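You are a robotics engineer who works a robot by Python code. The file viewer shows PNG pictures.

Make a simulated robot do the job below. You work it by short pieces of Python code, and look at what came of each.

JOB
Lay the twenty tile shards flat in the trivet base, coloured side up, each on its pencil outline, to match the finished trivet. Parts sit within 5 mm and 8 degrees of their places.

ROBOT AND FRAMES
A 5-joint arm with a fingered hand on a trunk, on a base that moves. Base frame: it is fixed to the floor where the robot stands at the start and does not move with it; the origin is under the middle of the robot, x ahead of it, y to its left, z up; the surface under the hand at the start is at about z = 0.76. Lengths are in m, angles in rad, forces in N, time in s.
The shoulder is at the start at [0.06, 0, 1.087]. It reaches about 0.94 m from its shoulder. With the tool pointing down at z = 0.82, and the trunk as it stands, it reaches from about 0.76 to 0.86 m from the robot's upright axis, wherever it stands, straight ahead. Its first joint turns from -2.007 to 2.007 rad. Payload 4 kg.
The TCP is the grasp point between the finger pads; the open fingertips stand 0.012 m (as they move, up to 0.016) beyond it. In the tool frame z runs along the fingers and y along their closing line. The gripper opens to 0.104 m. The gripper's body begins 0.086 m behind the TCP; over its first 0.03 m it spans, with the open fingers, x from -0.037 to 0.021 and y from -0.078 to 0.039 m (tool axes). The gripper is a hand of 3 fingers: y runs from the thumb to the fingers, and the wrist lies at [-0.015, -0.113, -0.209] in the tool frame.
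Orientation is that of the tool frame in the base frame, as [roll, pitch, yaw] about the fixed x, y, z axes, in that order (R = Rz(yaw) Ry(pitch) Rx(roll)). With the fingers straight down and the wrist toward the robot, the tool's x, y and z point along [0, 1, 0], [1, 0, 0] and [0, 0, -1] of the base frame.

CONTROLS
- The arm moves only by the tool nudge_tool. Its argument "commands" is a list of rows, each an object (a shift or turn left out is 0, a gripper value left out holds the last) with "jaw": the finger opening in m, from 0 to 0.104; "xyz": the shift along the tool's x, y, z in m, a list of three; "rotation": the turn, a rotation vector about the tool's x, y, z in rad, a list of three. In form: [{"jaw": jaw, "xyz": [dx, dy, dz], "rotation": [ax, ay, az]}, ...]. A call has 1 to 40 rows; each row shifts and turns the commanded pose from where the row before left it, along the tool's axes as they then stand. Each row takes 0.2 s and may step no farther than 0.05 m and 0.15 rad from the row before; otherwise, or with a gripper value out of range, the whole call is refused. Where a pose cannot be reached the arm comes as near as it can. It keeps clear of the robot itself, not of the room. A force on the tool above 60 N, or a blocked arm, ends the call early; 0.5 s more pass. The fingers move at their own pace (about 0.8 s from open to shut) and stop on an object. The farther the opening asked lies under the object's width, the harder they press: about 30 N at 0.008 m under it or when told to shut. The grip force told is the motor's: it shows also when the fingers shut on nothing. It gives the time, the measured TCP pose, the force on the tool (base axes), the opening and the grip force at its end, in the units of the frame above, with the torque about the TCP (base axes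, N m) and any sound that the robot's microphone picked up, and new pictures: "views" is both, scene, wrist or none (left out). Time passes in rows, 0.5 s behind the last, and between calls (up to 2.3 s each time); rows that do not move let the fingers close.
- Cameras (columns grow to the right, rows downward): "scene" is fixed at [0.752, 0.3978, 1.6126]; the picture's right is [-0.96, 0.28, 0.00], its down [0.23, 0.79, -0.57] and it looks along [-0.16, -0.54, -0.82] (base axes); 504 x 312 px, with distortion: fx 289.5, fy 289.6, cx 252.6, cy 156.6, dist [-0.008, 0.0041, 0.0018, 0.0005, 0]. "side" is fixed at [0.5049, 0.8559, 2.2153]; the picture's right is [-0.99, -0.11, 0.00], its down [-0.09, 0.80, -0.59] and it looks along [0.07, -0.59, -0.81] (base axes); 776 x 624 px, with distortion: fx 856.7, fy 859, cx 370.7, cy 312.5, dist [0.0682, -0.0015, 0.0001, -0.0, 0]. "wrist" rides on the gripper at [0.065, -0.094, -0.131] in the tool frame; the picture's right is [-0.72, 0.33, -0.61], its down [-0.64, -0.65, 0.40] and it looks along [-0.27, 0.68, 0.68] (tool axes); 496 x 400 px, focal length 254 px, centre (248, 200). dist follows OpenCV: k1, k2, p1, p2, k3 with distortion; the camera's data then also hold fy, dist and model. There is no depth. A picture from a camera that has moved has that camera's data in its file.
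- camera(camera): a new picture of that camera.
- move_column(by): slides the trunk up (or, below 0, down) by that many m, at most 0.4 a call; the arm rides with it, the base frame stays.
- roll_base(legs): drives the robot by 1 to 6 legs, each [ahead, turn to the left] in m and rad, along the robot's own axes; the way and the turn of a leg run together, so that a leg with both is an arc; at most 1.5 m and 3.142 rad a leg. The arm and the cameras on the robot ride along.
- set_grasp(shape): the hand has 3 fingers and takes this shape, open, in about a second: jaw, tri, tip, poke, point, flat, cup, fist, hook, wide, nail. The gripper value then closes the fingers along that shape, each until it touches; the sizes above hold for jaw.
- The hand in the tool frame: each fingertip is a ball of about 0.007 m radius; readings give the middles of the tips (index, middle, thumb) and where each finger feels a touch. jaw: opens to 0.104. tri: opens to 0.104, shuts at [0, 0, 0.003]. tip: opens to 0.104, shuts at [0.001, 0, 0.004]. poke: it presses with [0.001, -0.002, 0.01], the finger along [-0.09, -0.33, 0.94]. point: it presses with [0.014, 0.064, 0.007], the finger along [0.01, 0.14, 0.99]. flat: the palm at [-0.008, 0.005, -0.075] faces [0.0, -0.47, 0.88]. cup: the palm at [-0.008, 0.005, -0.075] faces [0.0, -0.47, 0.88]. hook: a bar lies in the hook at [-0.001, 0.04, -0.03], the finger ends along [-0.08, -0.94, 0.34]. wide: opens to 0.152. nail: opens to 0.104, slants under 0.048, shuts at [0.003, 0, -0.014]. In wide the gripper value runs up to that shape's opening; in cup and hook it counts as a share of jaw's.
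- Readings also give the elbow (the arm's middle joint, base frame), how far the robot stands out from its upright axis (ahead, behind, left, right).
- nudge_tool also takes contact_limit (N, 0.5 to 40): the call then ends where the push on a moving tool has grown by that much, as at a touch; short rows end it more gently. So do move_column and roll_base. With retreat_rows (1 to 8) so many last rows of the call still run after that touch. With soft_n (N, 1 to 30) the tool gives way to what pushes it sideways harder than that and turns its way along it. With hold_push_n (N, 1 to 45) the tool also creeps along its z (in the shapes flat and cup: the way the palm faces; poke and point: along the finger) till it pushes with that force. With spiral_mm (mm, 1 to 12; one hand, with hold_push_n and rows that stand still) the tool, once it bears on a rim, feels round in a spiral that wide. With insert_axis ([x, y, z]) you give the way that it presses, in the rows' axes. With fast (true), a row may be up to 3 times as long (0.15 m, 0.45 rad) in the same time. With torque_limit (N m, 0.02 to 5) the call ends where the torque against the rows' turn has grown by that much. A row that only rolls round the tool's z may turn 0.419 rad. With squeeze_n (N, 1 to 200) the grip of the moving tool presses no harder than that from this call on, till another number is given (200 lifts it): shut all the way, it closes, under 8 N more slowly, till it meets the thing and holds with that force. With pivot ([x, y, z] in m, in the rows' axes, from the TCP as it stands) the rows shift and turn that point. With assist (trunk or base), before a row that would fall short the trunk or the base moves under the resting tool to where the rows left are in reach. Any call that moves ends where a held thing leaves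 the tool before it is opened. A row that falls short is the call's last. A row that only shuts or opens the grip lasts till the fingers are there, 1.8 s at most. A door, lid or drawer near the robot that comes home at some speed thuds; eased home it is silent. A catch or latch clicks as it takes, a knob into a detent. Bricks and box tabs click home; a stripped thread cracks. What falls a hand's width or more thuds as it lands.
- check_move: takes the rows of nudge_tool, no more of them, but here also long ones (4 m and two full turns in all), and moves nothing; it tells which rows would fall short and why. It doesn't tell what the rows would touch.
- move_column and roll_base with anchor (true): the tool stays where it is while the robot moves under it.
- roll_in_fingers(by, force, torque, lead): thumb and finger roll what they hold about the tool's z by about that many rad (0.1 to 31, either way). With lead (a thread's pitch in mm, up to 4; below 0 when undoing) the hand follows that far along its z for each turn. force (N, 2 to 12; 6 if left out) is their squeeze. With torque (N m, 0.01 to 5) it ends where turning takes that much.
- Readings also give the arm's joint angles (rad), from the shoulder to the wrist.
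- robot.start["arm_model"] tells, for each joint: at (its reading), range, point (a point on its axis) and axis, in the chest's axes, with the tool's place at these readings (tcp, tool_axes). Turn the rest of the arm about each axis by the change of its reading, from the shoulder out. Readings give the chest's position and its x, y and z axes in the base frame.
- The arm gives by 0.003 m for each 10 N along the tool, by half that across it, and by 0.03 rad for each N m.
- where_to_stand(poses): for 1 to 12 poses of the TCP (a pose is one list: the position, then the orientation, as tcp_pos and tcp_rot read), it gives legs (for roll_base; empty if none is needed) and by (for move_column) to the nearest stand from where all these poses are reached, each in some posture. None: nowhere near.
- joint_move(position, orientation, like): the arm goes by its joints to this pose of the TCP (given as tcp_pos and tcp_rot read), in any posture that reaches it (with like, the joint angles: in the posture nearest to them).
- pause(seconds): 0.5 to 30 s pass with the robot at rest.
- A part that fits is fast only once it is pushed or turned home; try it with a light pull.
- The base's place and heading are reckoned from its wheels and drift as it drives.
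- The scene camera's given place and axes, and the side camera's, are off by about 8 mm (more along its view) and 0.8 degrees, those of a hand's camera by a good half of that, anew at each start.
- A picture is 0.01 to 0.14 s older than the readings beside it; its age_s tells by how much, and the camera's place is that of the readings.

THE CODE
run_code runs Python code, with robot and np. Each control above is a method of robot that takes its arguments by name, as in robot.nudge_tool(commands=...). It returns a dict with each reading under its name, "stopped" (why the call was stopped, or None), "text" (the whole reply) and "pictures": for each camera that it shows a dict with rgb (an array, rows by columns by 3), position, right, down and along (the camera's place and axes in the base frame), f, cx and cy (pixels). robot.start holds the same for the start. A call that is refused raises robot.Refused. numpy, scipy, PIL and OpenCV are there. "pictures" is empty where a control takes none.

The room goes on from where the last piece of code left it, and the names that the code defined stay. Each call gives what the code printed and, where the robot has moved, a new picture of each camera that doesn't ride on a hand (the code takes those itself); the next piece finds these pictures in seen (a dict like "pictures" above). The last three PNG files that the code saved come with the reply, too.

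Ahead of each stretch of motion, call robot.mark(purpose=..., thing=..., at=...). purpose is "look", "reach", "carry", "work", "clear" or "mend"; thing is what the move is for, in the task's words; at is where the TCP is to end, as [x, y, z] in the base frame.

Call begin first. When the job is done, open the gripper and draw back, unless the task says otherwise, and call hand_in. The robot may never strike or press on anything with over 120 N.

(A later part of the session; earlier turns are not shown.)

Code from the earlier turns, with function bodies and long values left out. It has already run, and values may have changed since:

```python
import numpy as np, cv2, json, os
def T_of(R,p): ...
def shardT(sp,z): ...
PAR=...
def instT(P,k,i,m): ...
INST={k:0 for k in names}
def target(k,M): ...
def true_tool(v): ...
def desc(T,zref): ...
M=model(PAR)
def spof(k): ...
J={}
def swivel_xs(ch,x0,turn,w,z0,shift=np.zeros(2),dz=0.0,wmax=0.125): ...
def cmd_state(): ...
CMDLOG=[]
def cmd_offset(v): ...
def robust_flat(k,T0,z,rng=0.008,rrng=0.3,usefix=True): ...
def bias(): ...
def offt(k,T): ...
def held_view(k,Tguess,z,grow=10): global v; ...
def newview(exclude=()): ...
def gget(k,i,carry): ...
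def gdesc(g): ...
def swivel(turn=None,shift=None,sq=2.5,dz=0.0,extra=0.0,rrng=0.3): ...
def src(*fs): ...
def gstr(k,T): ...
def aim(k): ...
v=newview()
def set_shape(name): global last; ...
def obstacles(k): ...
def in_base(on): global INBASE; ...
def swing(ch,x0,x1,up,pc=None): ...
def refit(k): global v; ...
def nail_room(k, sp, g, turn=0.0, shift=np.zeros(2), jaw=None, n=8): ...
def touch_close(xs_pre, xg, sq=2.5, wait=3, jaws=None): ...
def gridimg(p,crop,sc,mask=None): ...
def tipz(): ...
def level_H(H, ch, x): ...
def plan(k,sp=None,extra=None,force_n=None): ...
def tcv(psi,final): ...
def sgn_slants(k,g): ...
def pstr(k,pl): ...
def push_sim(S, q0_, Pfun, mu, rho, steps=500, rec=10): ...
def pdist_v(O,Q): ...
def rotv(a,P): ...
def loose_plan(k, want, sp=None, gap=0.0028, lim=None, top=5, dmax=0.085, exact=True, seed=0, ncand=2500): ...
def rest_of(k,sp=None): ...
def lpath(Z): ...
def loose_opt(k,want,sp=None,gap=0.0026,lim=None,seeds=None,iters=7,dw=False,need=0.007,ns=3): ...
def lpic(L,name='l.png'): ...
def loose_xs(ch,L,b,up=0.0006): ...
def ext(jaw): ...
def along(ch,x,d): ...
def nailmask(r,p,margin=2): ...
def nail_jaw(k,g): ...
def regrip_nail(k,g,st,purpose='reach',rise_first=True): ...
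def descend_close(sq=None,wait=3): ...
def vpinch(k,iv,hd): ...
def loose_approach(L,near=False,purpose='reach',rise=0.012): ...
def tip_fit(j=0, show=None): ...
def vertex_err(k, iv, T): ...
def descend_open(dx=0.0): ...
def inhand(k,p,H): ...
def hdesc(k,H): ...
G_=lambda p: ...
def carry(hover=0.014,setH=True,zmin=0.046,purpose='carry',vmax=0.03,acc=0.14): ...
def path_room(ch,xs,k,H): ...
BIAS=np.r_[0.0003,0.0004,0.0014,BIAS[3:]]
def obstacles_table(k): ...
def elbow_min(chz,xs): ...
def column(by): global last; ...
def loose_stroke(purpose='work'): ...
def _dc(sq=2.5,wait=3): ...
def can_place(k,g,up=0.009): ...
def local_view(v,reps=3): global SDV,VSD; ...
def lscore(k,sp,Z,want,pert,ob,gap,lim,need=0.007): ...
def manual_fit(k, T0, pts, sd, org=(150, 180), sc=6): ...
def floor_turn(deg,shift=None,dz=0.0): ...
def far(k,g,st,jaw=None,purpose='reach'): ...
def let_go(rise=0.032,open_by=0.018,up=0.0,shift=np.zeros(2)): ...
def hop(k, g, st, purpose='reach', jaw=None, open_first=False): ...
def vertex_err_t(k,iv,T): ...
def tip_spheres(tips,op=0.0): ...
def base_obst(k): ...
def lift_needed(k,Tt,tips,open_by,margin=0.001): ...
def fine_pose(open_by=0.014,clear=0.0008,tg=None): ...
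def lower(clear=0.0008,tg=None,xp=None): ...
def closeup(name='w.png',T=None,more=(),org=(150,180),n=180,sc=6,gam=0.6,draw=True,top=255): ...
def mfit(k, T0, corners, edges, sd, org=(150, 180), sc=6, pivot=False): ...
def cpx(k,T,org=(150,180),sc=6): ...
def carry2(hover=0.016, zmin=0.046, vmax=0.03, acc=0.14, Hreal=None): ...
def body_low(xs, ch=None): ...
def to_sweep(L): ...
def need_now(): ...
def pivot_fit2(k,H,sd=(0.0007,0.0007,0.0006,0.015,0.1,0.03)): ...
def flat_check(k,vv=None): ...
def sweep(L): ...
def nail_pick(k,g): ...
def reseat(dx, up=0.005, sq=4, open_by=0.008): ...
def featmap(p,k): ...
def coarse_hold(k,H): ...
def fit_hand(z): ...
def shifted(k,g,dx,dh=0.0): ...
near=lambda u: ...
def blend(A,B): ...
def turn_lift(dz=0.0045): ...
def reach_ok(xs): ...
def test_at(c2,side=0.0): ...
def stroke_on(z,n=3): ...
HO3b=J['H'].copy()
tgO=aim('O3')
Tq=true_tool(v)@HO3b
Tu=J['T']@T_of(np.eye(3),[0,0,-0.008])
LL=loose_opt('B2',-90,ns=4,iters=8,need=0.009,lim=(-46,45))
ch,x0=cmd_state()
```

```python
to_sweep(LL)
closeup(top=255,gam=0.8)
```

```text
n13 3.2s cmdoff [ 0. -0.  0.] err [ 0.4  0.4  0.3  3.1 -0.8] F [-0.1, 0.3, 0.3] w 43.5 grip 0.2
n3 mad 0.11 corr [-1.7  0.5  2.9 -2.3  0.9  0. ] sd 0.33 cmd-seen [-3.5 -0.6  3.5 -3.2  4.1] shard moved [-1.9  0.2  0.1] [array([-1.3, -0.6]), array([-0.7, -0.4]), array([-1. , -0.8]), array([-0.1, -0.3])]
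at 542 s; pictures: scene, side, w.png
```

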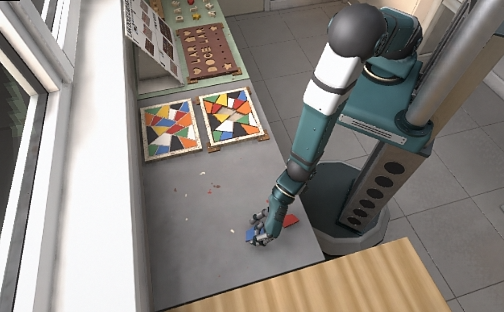

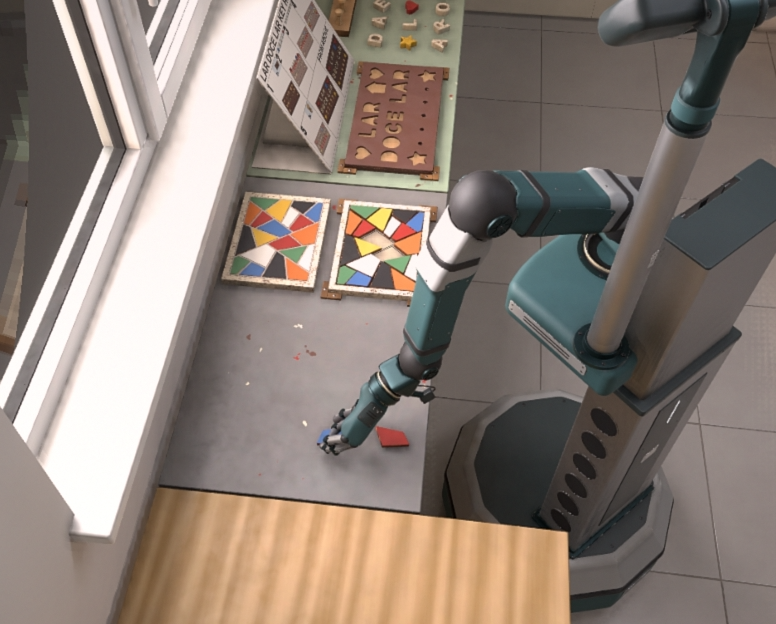

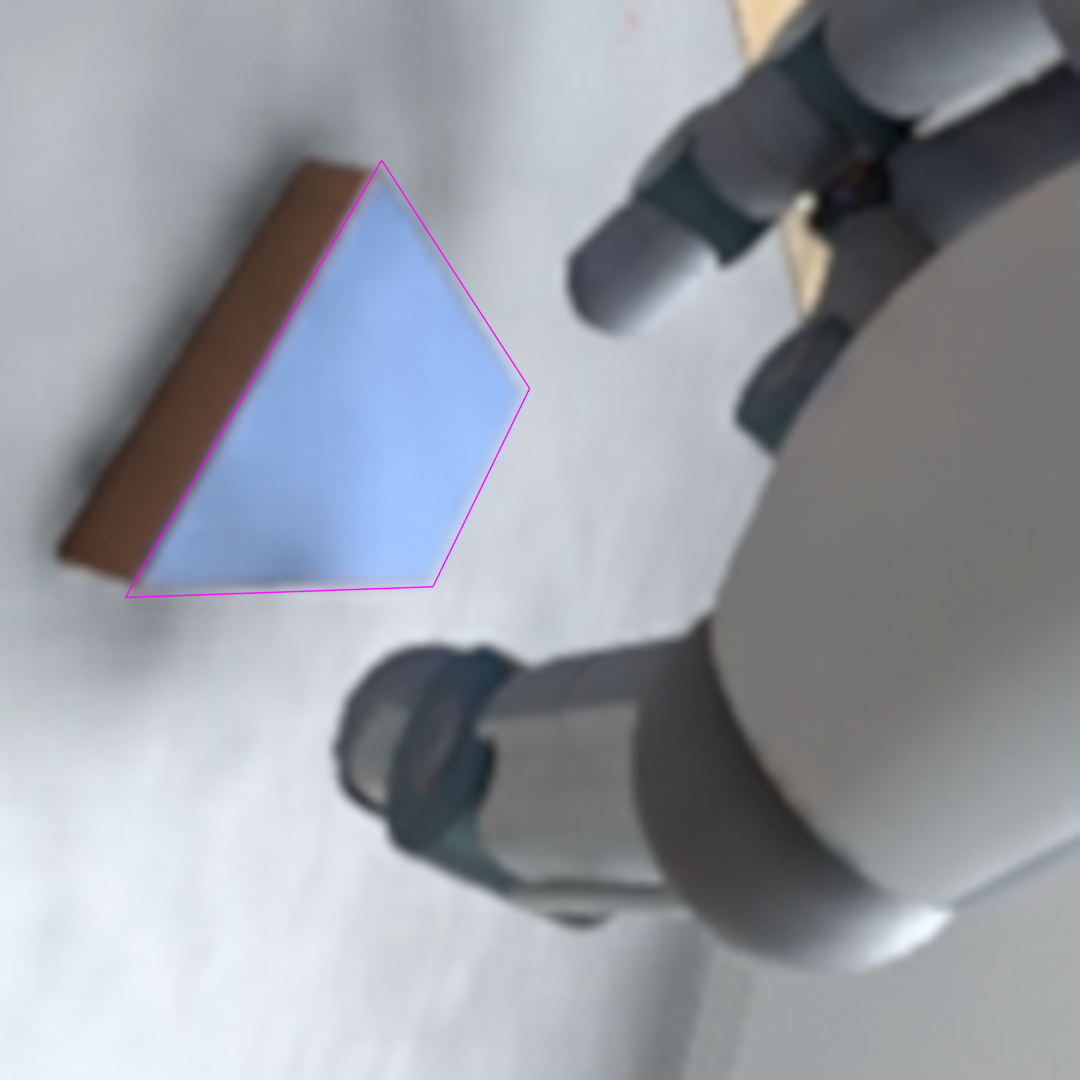

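```python
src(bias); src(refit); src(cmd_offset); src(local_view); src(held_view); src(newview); print(BIAS, v.keys()); 
for m_ in v['ms']: print({kk:(vv if np.size(vv)<5 else '...') for kk,vv in m_.items()})
```

```text
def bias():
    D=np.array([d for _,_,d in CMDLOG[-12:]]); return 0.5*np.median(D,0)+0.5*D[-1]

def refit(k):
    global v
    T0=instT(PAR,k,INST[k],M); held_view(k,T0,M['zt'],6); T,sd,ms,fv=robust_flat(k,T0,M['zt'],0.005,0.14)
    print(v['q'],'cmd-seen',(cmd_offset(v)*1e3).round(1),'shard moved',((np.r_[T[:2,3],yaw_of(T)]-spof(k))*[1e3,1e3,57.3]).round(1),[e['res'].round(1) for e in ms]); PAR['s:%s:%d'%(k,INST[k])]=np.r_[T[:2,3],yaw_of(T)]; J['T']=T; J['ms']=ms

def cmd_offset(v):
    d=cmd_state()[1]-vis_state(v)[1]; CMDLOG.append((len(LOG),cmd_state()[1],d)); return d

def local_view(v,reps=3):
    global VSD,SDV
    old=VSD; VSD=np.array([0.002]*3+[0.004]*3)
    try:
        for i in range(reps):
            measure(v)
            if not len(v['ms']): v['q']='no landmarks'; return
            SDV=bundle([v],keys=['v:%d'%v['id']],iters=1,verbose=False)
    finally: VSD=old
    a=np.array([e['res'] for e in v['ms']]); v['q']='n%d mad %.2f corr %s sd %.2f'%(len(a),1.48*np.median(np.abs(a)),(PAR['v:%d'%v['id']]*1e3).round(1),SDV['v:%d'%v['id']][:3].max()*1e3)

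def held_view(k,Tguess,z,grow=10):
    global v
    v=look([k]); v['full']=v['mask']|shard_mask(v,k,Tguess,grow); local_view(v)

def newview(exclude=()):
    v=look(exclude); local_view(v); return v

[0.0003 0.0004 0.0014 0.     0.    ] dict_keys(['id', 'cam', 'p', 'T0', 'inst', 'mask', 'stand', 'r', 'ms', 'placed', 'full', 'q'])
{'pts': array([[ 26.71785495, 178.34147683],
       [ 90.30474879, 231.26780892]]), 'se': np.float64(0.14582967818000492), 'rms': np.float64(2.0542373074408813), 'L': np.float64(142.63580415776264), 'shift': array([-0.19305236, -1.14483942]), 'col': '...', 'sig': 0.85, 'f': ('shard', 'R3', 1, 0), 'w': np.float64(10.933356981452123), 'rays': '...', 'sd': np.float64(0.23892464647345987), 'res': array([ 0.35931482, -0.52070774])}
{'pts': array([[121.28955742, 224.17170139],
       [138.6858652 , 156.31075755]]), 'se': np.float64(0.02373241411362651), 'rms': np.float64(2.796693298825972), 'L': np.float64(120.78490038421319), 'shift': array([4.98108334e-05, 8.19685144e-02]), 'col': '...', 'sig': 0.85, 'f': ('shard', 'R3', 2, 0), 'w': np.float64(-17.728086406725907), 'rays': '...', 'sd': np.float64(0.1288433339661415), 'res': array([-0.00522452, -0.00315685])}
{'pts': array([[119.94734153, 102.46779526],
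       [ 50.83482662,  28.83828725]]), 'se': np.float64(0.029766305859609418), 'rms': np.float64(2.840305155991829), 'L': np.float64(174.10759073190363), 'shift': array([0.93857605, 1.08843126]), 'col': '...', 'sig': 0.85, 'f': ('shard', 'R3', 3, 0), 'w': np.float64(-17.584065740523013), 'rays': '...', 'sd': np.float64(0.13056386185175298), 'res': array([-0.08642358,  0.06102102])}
at 542 s; pictures: none, as the robot has not moved
```

```python
CMDLOG.pop(); PAR['s:B2:%d'%INST['B2']]=LL['sp'].copy()
v=newview(['R3']); print(v['q'],(cmd_offset(v)*1e3).round(1),[(m_['f'],m_['res'].round(1)) for m_ in v['ms']]); print((bias()*1e3).round(1))
TB=instT(PAR,'B2',INST['B2'],M); J['T']=TB
T,sd,ms,fv=robust_flat('R3',instT(PAR,'R3',INST['R3'],M),M['zt'],0.005,0.14); print(desc(T,M['zt']),spof('R3'),[e['res'].round(1) for e in ms])
closeup(top=255,gam=0.8)
```

```text
n4 mad 0.12 corr [-0.2  1.3 -1.2  2.4  0.6  1.6] sd 0.50 [-0.6  1.   0.8 -4.1  3.8] [(('shard', 'B2', 0, 0), array([-0.1, -0. ])), (('shard', 'B2', 1, 0), array([0. , 0.1])), (('shard', 'B2', 2, 0), array([-0.2,  0.1])), (('shard', 'B2', 3, 0), array([ 0.1, -0.1]))]
[-0.2  0.5  1.1 -2.2  4.1]
xy [551.3  86. ] top 8.0 yaw 152.7 tilt(0.0,0.0) [0.5520522  0.08560717 2.66703771] [array([ 0., -0.]), array([-0.,  0.])]
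at 542 s; pictures: w.png
```

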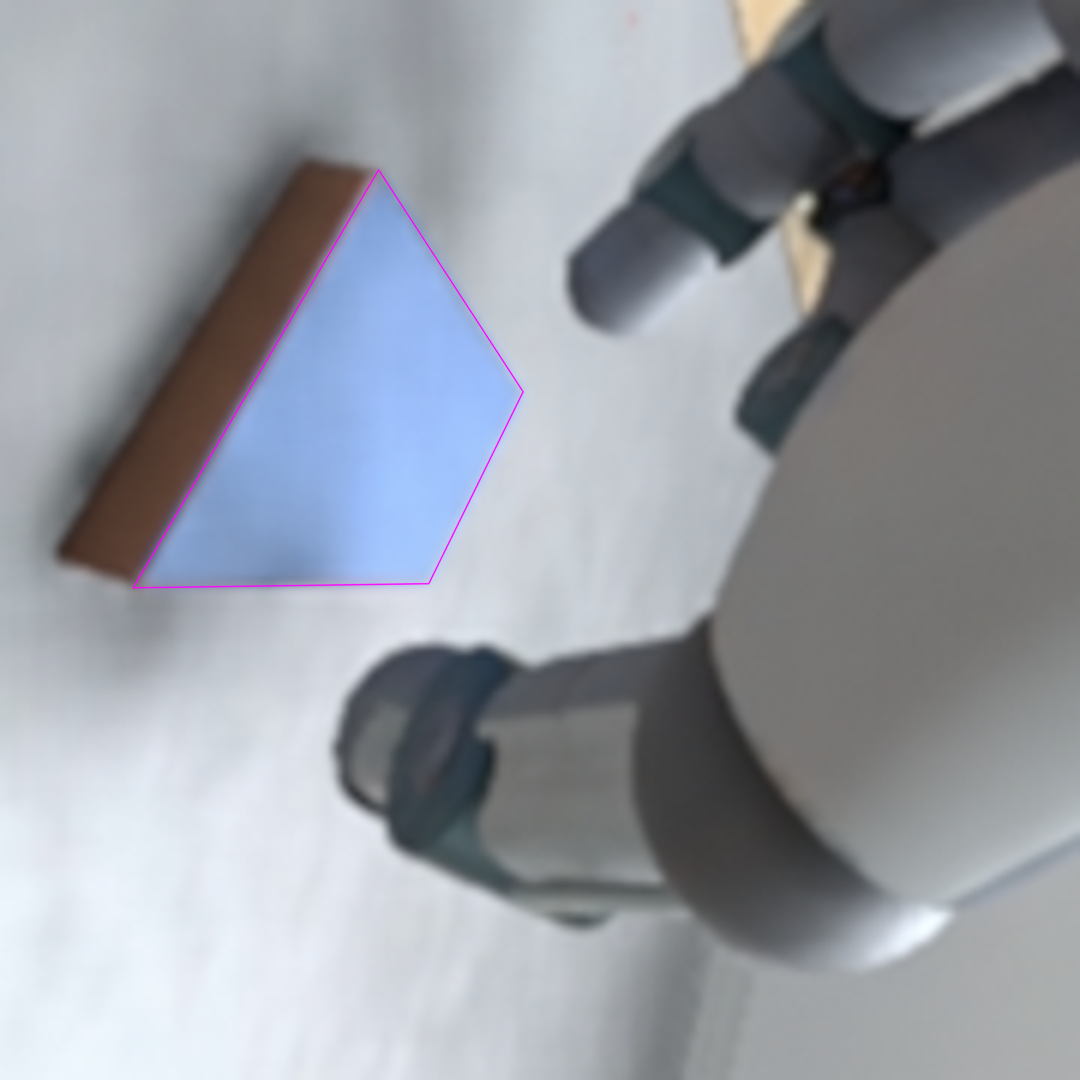

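```python
loose_stroke()
closeup(top=255,gam=0.8)
```

```text
n22 4.7s cmdoff [-0.  0. -0.] err [-0.3  0.1 -0.1  1.5  2.6] F [0.3, -0.6, 0.1] w 43.8 grip 0.2
n1 mad 0.23 corr [-0.1 -0.3  0.3  0.2 -0.1 -0. ] sd 1.91 balls [ 9.  10.4] cmd-seen [-0.1 -1.5  0.3 -0.7 -1.1]
expect xy [650.1  94.4] top 8.0 yaw 131.6 tilt(-0.0,0.0)
found  xy [649.4 102.6] top 8.0 yaw 137.4 tilt(0.0,0.0) [array([ 0. , -0.2]), array([-0.5, -0.2]), array([-0.1, -0. ])]
rest -80.7
at 546 s; pictures: scene, side, w.png
```

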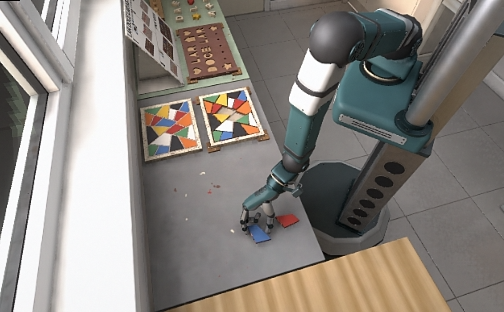

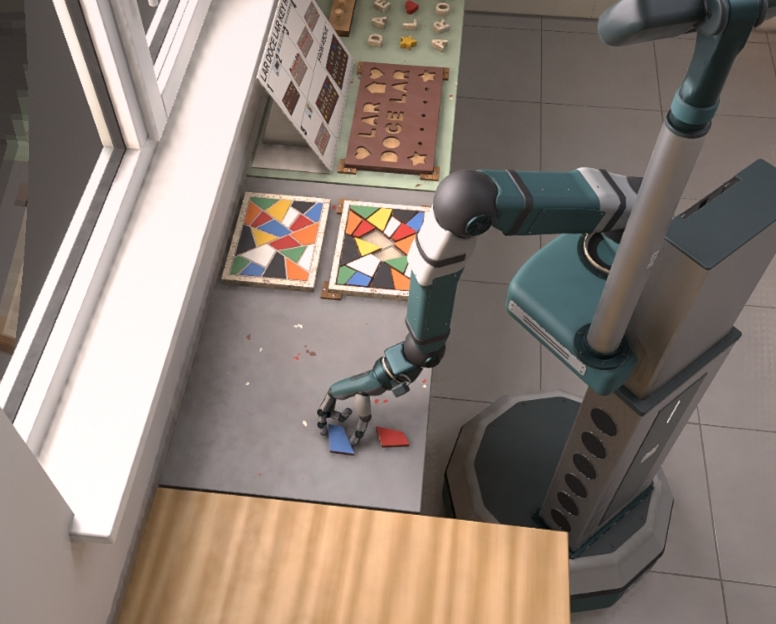

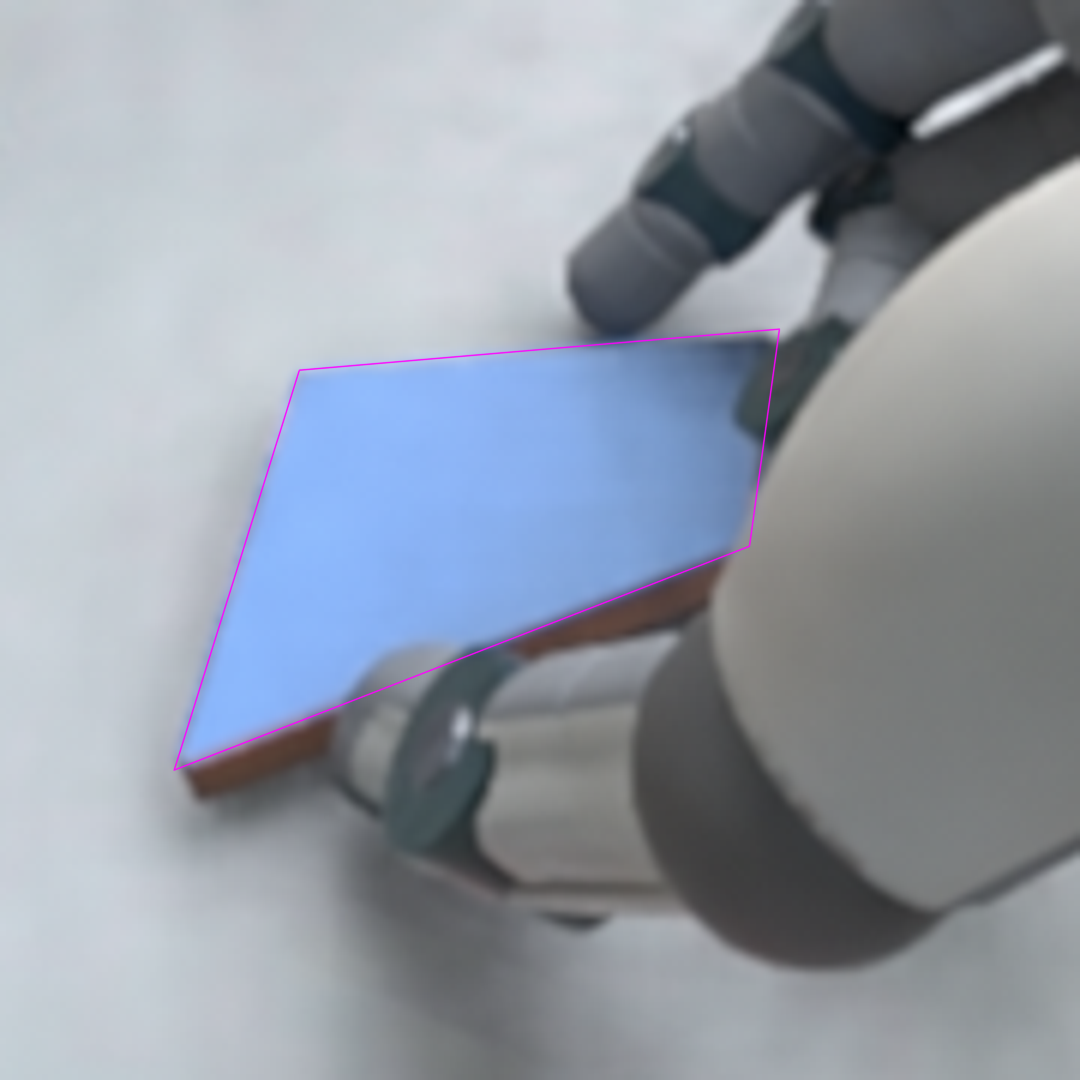

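```python
LGOAL=lambda E: 200*np.maximum(0,0.655-E[...,0])+150*np.maximum(0,E[...,0]-0.70)+30*np.maximum(0,E[...,1]-0.07)
LL=loose_opt('B2',-85,ns=4,iters=8,need=0.009,lim=(-46,45)); LGOAL=None; lpic(LL)
ch,x0=cmd_state(); print(body_low(loose_xs(ch,LL,np.zeros(5))),LL['end'])
```

```text
no candidates
Traceback (most recent call last):
  File "code315", line 3, in <module>
    LL=loose_opt('B2',-85,ns=4,iters=8,need=0.009,lim=(-46,45)); LGOAL=None; lpic(LL)
  File "code115", line 28, in loose_opt
    z=best[1]; pert=np.c_[rng.uniform(-1,1,(40,2))*0.0013,rng.uniform(-1,1,40)*0.02,rng.uniform(0.15,0.7,40),rng.uniform(0.78,1.15,40)]; sc,r=lscore(k,sp,z[None],want,pert,ob,gap,lim,need); got=r['got'][0]
                                                                                                                                                          ~^^^^^^
TypeError: 'NoneType' object is not subscriptable
at 546 s; pictures: none, as the robot has not moved
```

```python
LGOAL=None
for w_ in (-70,-55,-40,-28):
    print('want',w_); o_=loose_plan('B2',w_,lim=(-46,45),exact=False,top=3,ncand=800)
```

```text
want -70
  sc 16.8 psi0 7 hand turn -53 w 34 -> got -54 (-55..-53) shift [ 21. -40.] room 30.0 corner 3.1
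  sc 16.9 psi0 7 hand turn -53 w 34 -> got -54 (-55..-53) shift [ 24. -39.] room 30.0 corner 3.1
  sc 17.0 psi0 7 hand turn -53 w 34 -> got -54 (-55..-53) shift [ 24. -37.] room 30.0 corner 3.1
want -55
  sc 7.4 psi0 6 hand turn -52 w 32 -> got -53 (-54..-51) shift [ 26. -32.] room 30.0 corner 5.1
  sc 7.4 psi0 6 hand turn -52 w 32 -> got -53 (-54..-51) shift [ 27. -37.] room 30.0 corner 5.1
  sc 7.5 psi0 6 hand turn -52 w 32 -> got -53 (-54..-51) shift [ 27. -30.] room 30.0 corner 5.1
want -40
  sc 5.8 psi0 -5 hand turn -41 w 31 -> got -41 (-43..-39) shift [ 20. -16.] room 30.0 corner 6.0
  sc 6.0 psi0 -6 hand turn -40 w 33 -> got -39 (-41..-37) shift [ 17. -14.] room 30.0 corner 4.0
  sc 6.0 psi0 -5 hand turn -41 w 31 -> got -41 (-43..-40) shift [ 19. -21.] room 30.0 corner 5.9
want -28
  sc 7.0 psi0 -12 hand turn -34 w 31 -> got -31 (-33..-30) shift [16. -2.] room 30.0 corner 3.7
  sc 7.2 psi0 -13 hand turn -33 w 33 -> got -30 (-32..-27) shift [12. -3.] room 30.0 corner 3.6
  sc 7.3 psi0 -13 hand turn -33 w 33 -> got -29 (-32..-25) shift [11. -5.] room 30.0 corner 3.7
at 546 s; pictures: none, as the robot has not moved
```

```python
LGOAL=None
LL=loose_opt('B2',-57,ns=3,iters=8,need=0.009,lim=(-46,45)); lpic(LL)
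ch,x0=cmd_state(); print(body_low(loose_xs(ch,LL,np.zeros(5))),LL['end'])
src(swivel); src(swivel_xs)
```

```text
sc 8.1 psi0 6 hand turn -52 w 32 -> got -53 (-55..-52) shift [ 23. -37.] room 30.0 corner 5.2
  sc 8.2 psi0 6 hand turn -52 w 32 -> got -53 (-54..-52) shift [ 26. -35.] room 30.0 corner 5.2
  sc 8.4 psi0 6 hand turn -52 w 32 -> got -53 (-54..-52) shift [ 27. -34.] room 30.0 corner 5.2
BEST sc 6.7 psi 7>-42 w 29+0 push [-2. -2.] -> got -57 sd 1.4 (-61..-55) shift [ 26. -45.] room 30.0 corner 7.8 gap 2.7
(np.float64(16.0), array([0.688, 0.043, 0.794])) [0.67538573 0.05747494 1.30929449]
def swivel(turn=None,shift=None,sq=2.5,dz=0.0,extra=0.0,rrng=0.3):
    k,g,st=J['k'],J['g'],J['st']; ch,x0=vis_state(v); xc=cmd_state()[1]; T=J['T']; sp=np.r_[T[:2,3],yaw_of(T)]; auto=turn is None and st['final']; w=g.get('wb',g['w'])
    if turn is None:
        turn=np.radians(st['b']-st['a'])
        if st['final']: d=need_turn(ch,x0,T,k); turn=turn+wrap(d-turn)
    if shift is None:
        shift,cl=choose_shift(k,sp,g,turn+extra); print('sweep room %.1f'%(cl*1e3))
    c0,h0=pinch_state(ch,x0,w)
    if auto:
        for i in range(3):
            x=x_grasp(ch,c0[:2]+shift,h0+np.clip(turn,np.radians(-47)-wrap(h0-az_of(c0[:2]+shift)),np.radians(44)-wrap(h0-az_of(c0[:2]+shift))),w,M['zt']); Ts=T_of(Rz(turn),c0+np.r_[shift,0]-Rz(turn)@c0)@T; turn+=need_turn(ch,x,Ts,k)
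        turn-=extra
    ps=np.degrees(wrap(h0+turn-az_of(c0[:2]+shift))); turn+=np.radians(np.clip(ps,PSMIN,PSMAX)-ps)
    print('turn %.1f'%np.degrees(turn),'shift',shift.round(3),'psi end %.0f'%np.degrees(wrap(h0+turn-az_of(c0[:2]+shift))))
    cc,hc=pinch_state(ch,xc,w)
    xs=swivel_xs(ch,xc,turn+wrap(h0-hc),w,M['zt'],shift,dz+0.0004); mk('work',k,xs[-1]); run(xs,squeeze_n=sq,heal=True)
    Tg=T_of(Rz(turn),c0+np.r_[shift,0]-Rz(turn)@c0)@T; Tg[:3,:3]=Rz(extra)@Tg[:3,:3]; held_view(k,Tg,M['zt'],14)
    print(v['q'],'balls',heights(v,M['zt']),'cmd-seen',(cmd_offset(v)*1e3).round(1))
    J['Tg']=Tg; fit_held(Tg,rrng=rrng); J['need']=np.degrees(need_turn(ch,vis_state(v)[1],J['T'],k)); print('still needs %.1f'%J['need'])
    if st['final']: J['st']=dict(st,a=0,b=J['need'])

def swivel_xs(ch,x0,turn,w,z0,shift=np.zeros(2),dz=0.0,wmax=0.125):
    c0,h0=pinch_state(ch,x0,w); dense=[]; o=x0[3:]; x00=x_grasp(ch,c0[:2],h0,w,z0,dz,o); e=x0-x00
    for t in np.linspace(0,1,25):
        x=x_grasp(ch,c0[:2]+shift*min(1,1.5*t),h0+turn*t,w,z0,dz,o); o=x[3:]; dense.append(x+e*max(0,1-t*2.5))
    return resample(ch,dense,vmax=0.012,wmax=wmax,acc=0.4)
at 546 s; pictures: l.png
```

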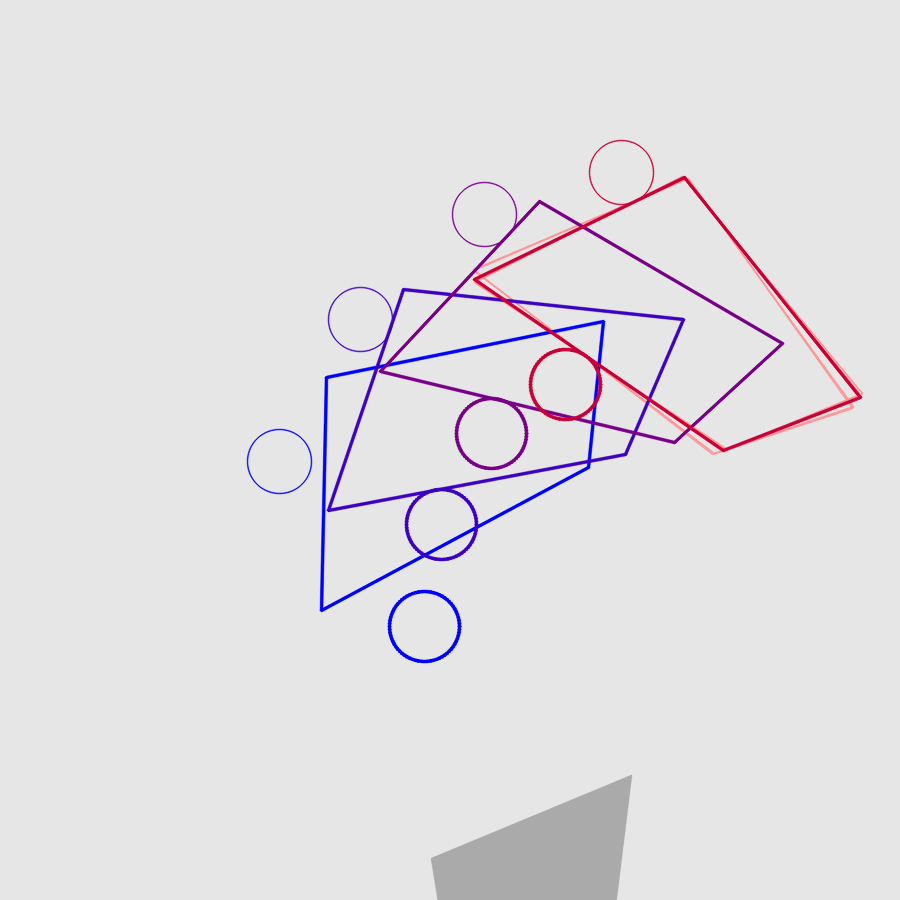

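```python
loose_approach(LL,near=True)
closeup(top=255,gam=0.8); print((bias()*1e3).round(1))
```

```text
n13 2.9s cmdoff [-0. -0.  0.] err [-0.4  0.6 -0.2  2.4  0.7] F [0.1, 0.3, 0.0] w 30.3 grip 0.1
n2 mad 0.02 corr [-0.1 -0.8  0.3  1.1 -0.4 -0.7] sd 1.69 cmd-seen [ 0.2  0.3  0.4 -1.9  3.5] shard moved [-0.1 -0.  -0.2] [array([ 0., -0.]), array([ 0., -0.]), array([-0.,  0.])]
[ 0.2  0.2  0.8 -1.2  3.9]
at 549 s; pictures: scene, side, w.png
```

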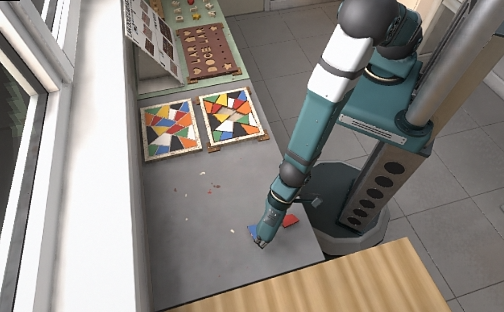

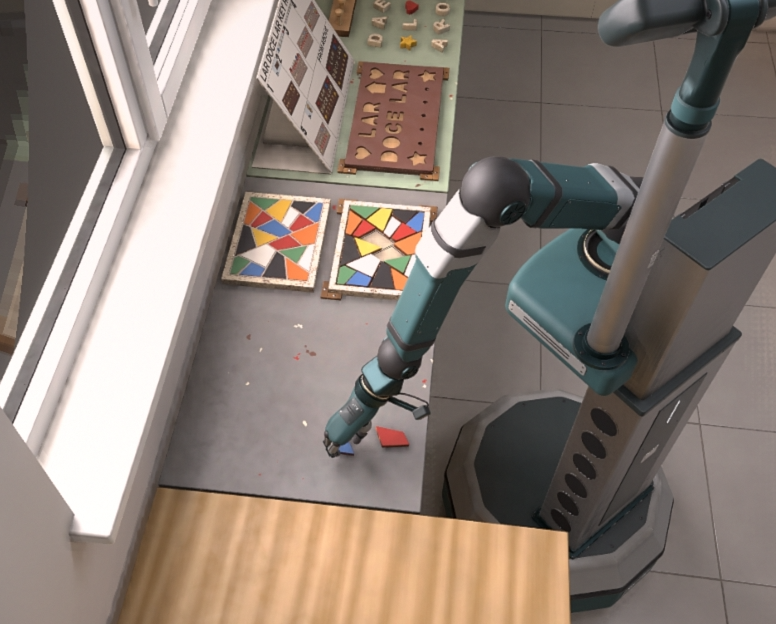

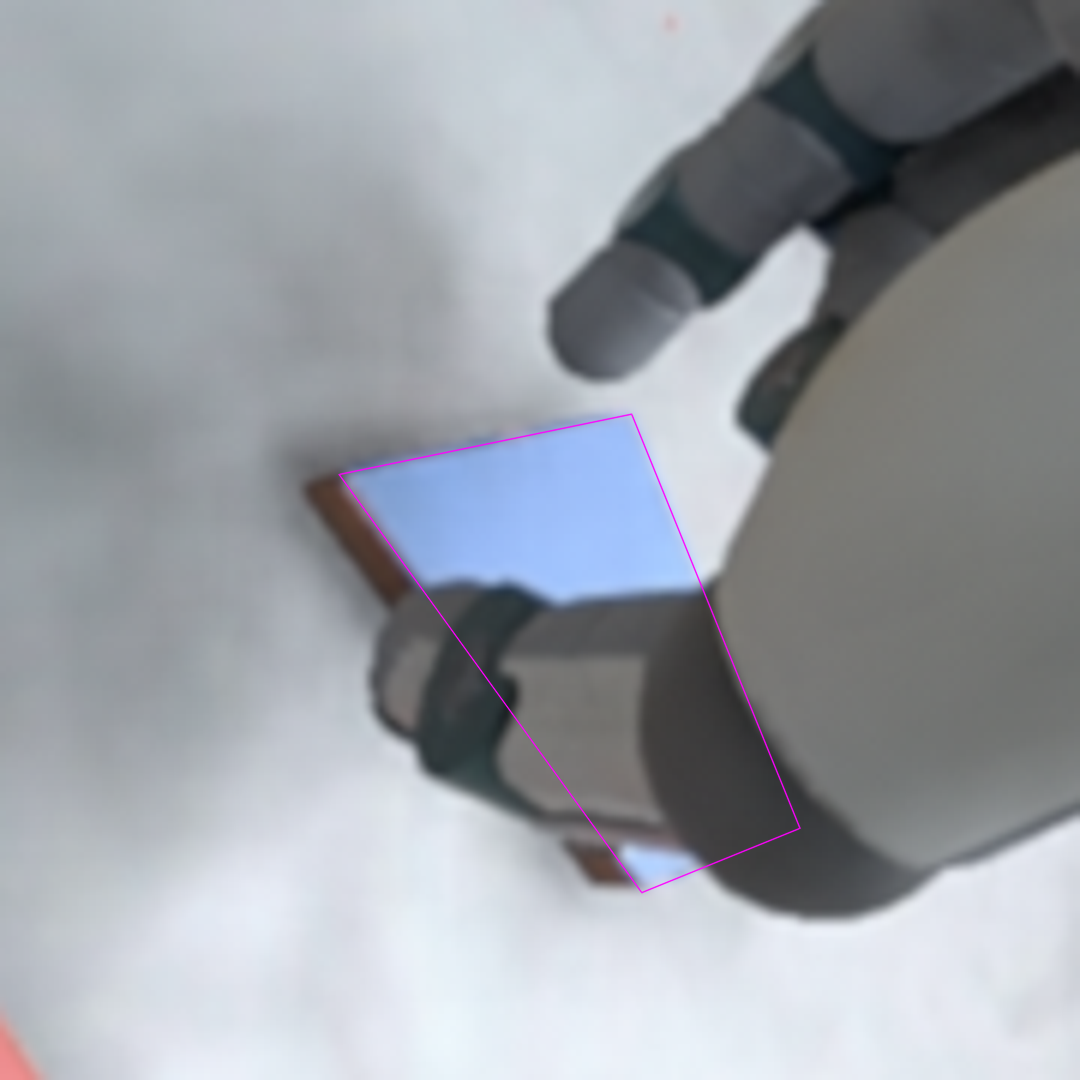

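```python
CMDLOG[-1]=(CMDLOG[-1][0],CMDLOG[-1][1],CMDLOG[-1][2]+[0,0,0.0007,0,0])
loose_stroke()
closeup(top=255,gam=0.8)
```

```text
n15 3.4s cmdoff [-0.  0. -0.] err [0.1 0.5 0.8 2.5 3.9] F [0.3, 0.1, 0.2] w 30.4 grip 0.1
   >> touch: [[-0.0052, 0.0182, 0.0032], -, [-0.0042, -0.0178, 0.0058]]
no landmarks balls [ 9.7 12.1] cmd-seen [-0.8 -2.   0.1 -1.7 -1.6]
expect xy [675.3  57.5] top 8.0 yaw 75.0 tilt(0.0,0.0)
found  xy [676.9  58.4] top 8.0 yaw 82.0 tilt(0.0,-0.0) [array([-0.1, -0.1]), array([-0. , -0.4]), array([ 0.1, -0.1])]
rest -30.7
at 553 s; pictures: scene, side, w.png
```

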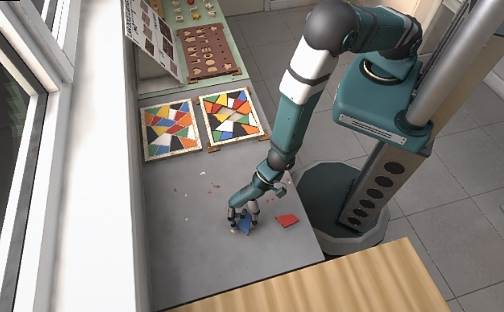

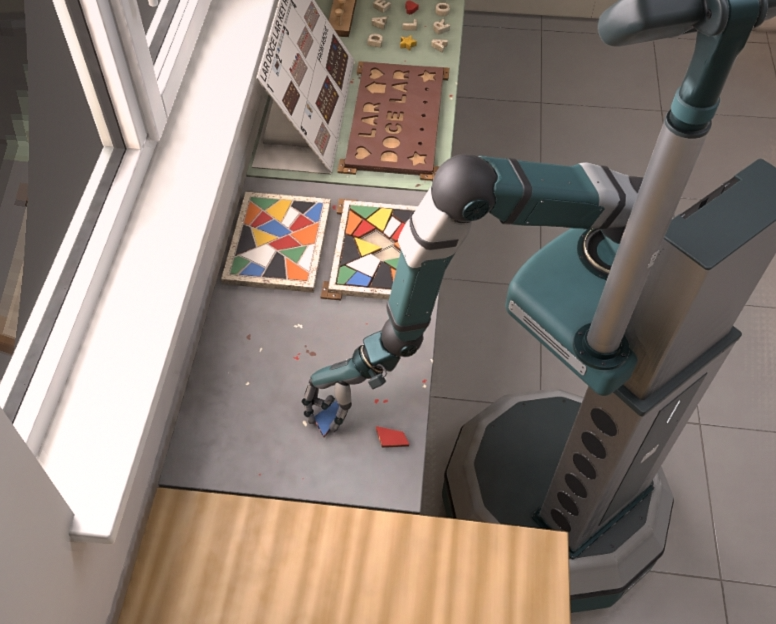

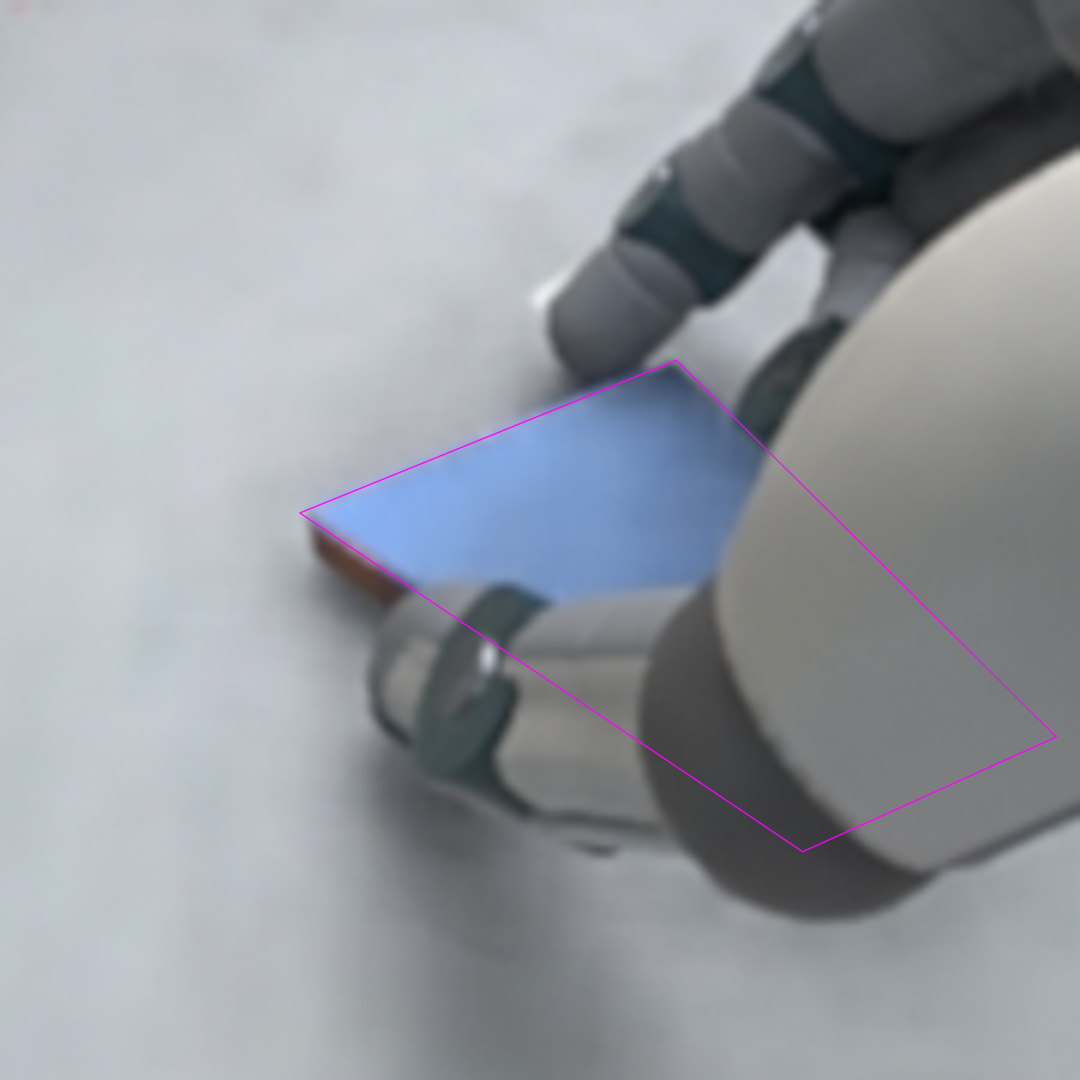

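```python
CMDLOG.pop()
gB=gget('B2',157,True); gB=shifted('B2',gB,0.0); print(gdesc(gB))
hop('B2',gB,dict(a=0,b=rest_of('B2'),final=True),open_first=True)
closeup(top=255,gam=0.8); print((bias()*1e3).round(1))
```

```text
slant [-4. -9.] w 53 off -0.2 corner 5.1
hop slant [-4. -9.] w 53 off -0.2 corner 5.1 jaw 58 psi 10 room 60.7
  n13 2.9s cmdoff [ 0.  0. -0.] err [ 0.6 -0.8 -0.4  2.3 -3.7] F [-0.1, 0.6, -0.6] w 60.2 grip 0.0
n2 mad 0.04 corr [ 0.4  0.8 -0.1 -0.8  0.4  0.1] sd 1.54 cmd-seen [-0.   0.3  0.4 -1.7  4.7] shard moved [-0.4 -0.5  0.7] [array([ 0., -0.]), array([ 0.2, -0. ]), array([-0., -0.]), array([0. , 0.1])]
[ 0.1  0.2  0.8 -1.1  4.5]
at 556 s; pictures: scene, side, w.png
```

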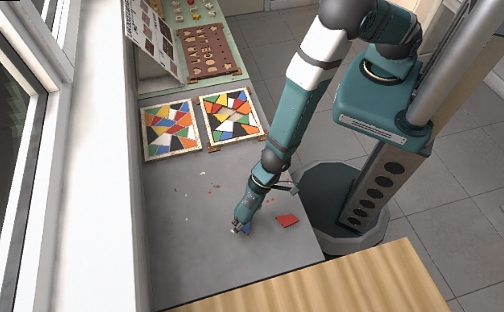

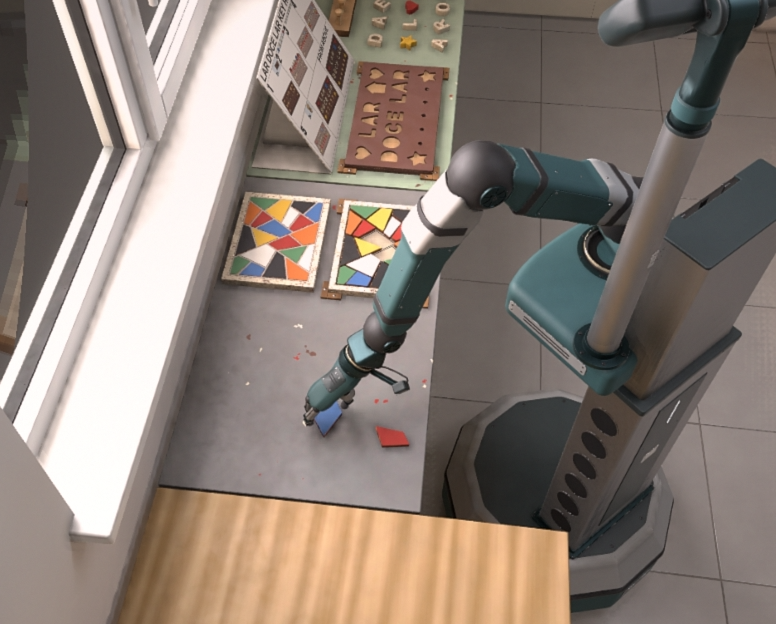

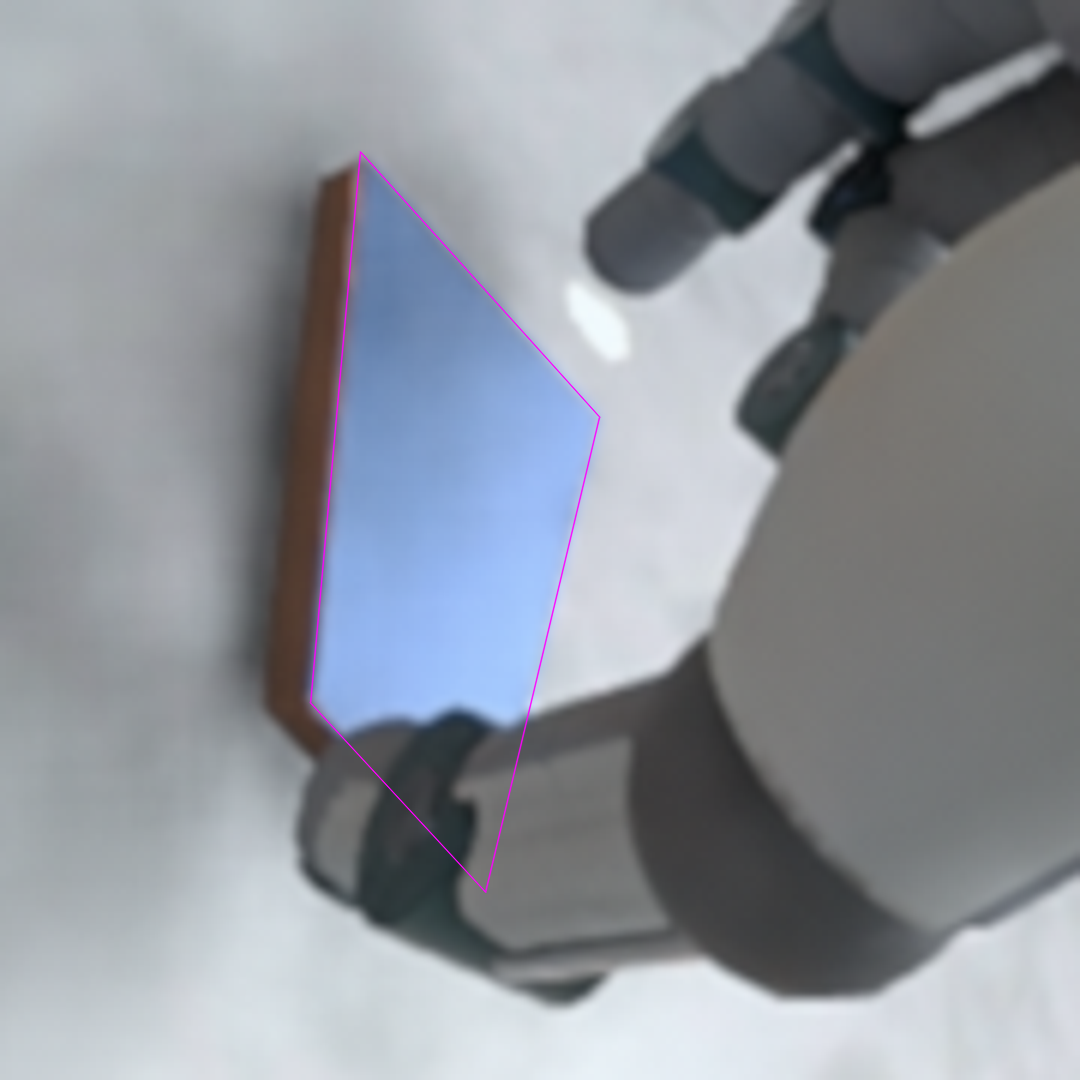

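```python
descend_close()
closeup(top=255,gam=0.8); print('need',need_now())
```

```text
n10 3.3s cmdoff [-0.  0. -0.] err [ 0.5  1.1  1.4 -1.7  0.9] F [-1.7, -0.2, 1.5] w 50.0 grip 2.4
   >> mean force: [-0.33, -0.09, 0.87]
   >> touch: [[0.0004, 0.026, 0.004], -, [0.001, -0.0305, 0.0073]]
   >> a touch in row 6; it went on from row 7
no landmarks cmd-plan [-0.1  0.1 -0.2  0.2  0.5] cmd-seen [-0.2 -1.1  0.1  0.1  0.8] balls [7.5 8.3]
was xy [676.4  57.9] top 8.0 yaw 82.7 tilt(0.0,0.0)
now xy [678.5  60.2] top 8.0 yaw 83.1 tilt(-0.0,0.0) [array([0.1, 0.1]), array([0.1, 0.1]), array([0.2, 0.2])] slant [-4. -8.] off 0.3 w 53.1
need -31.82386104668729
at 559 s; pictures: scene, side, w.png
```

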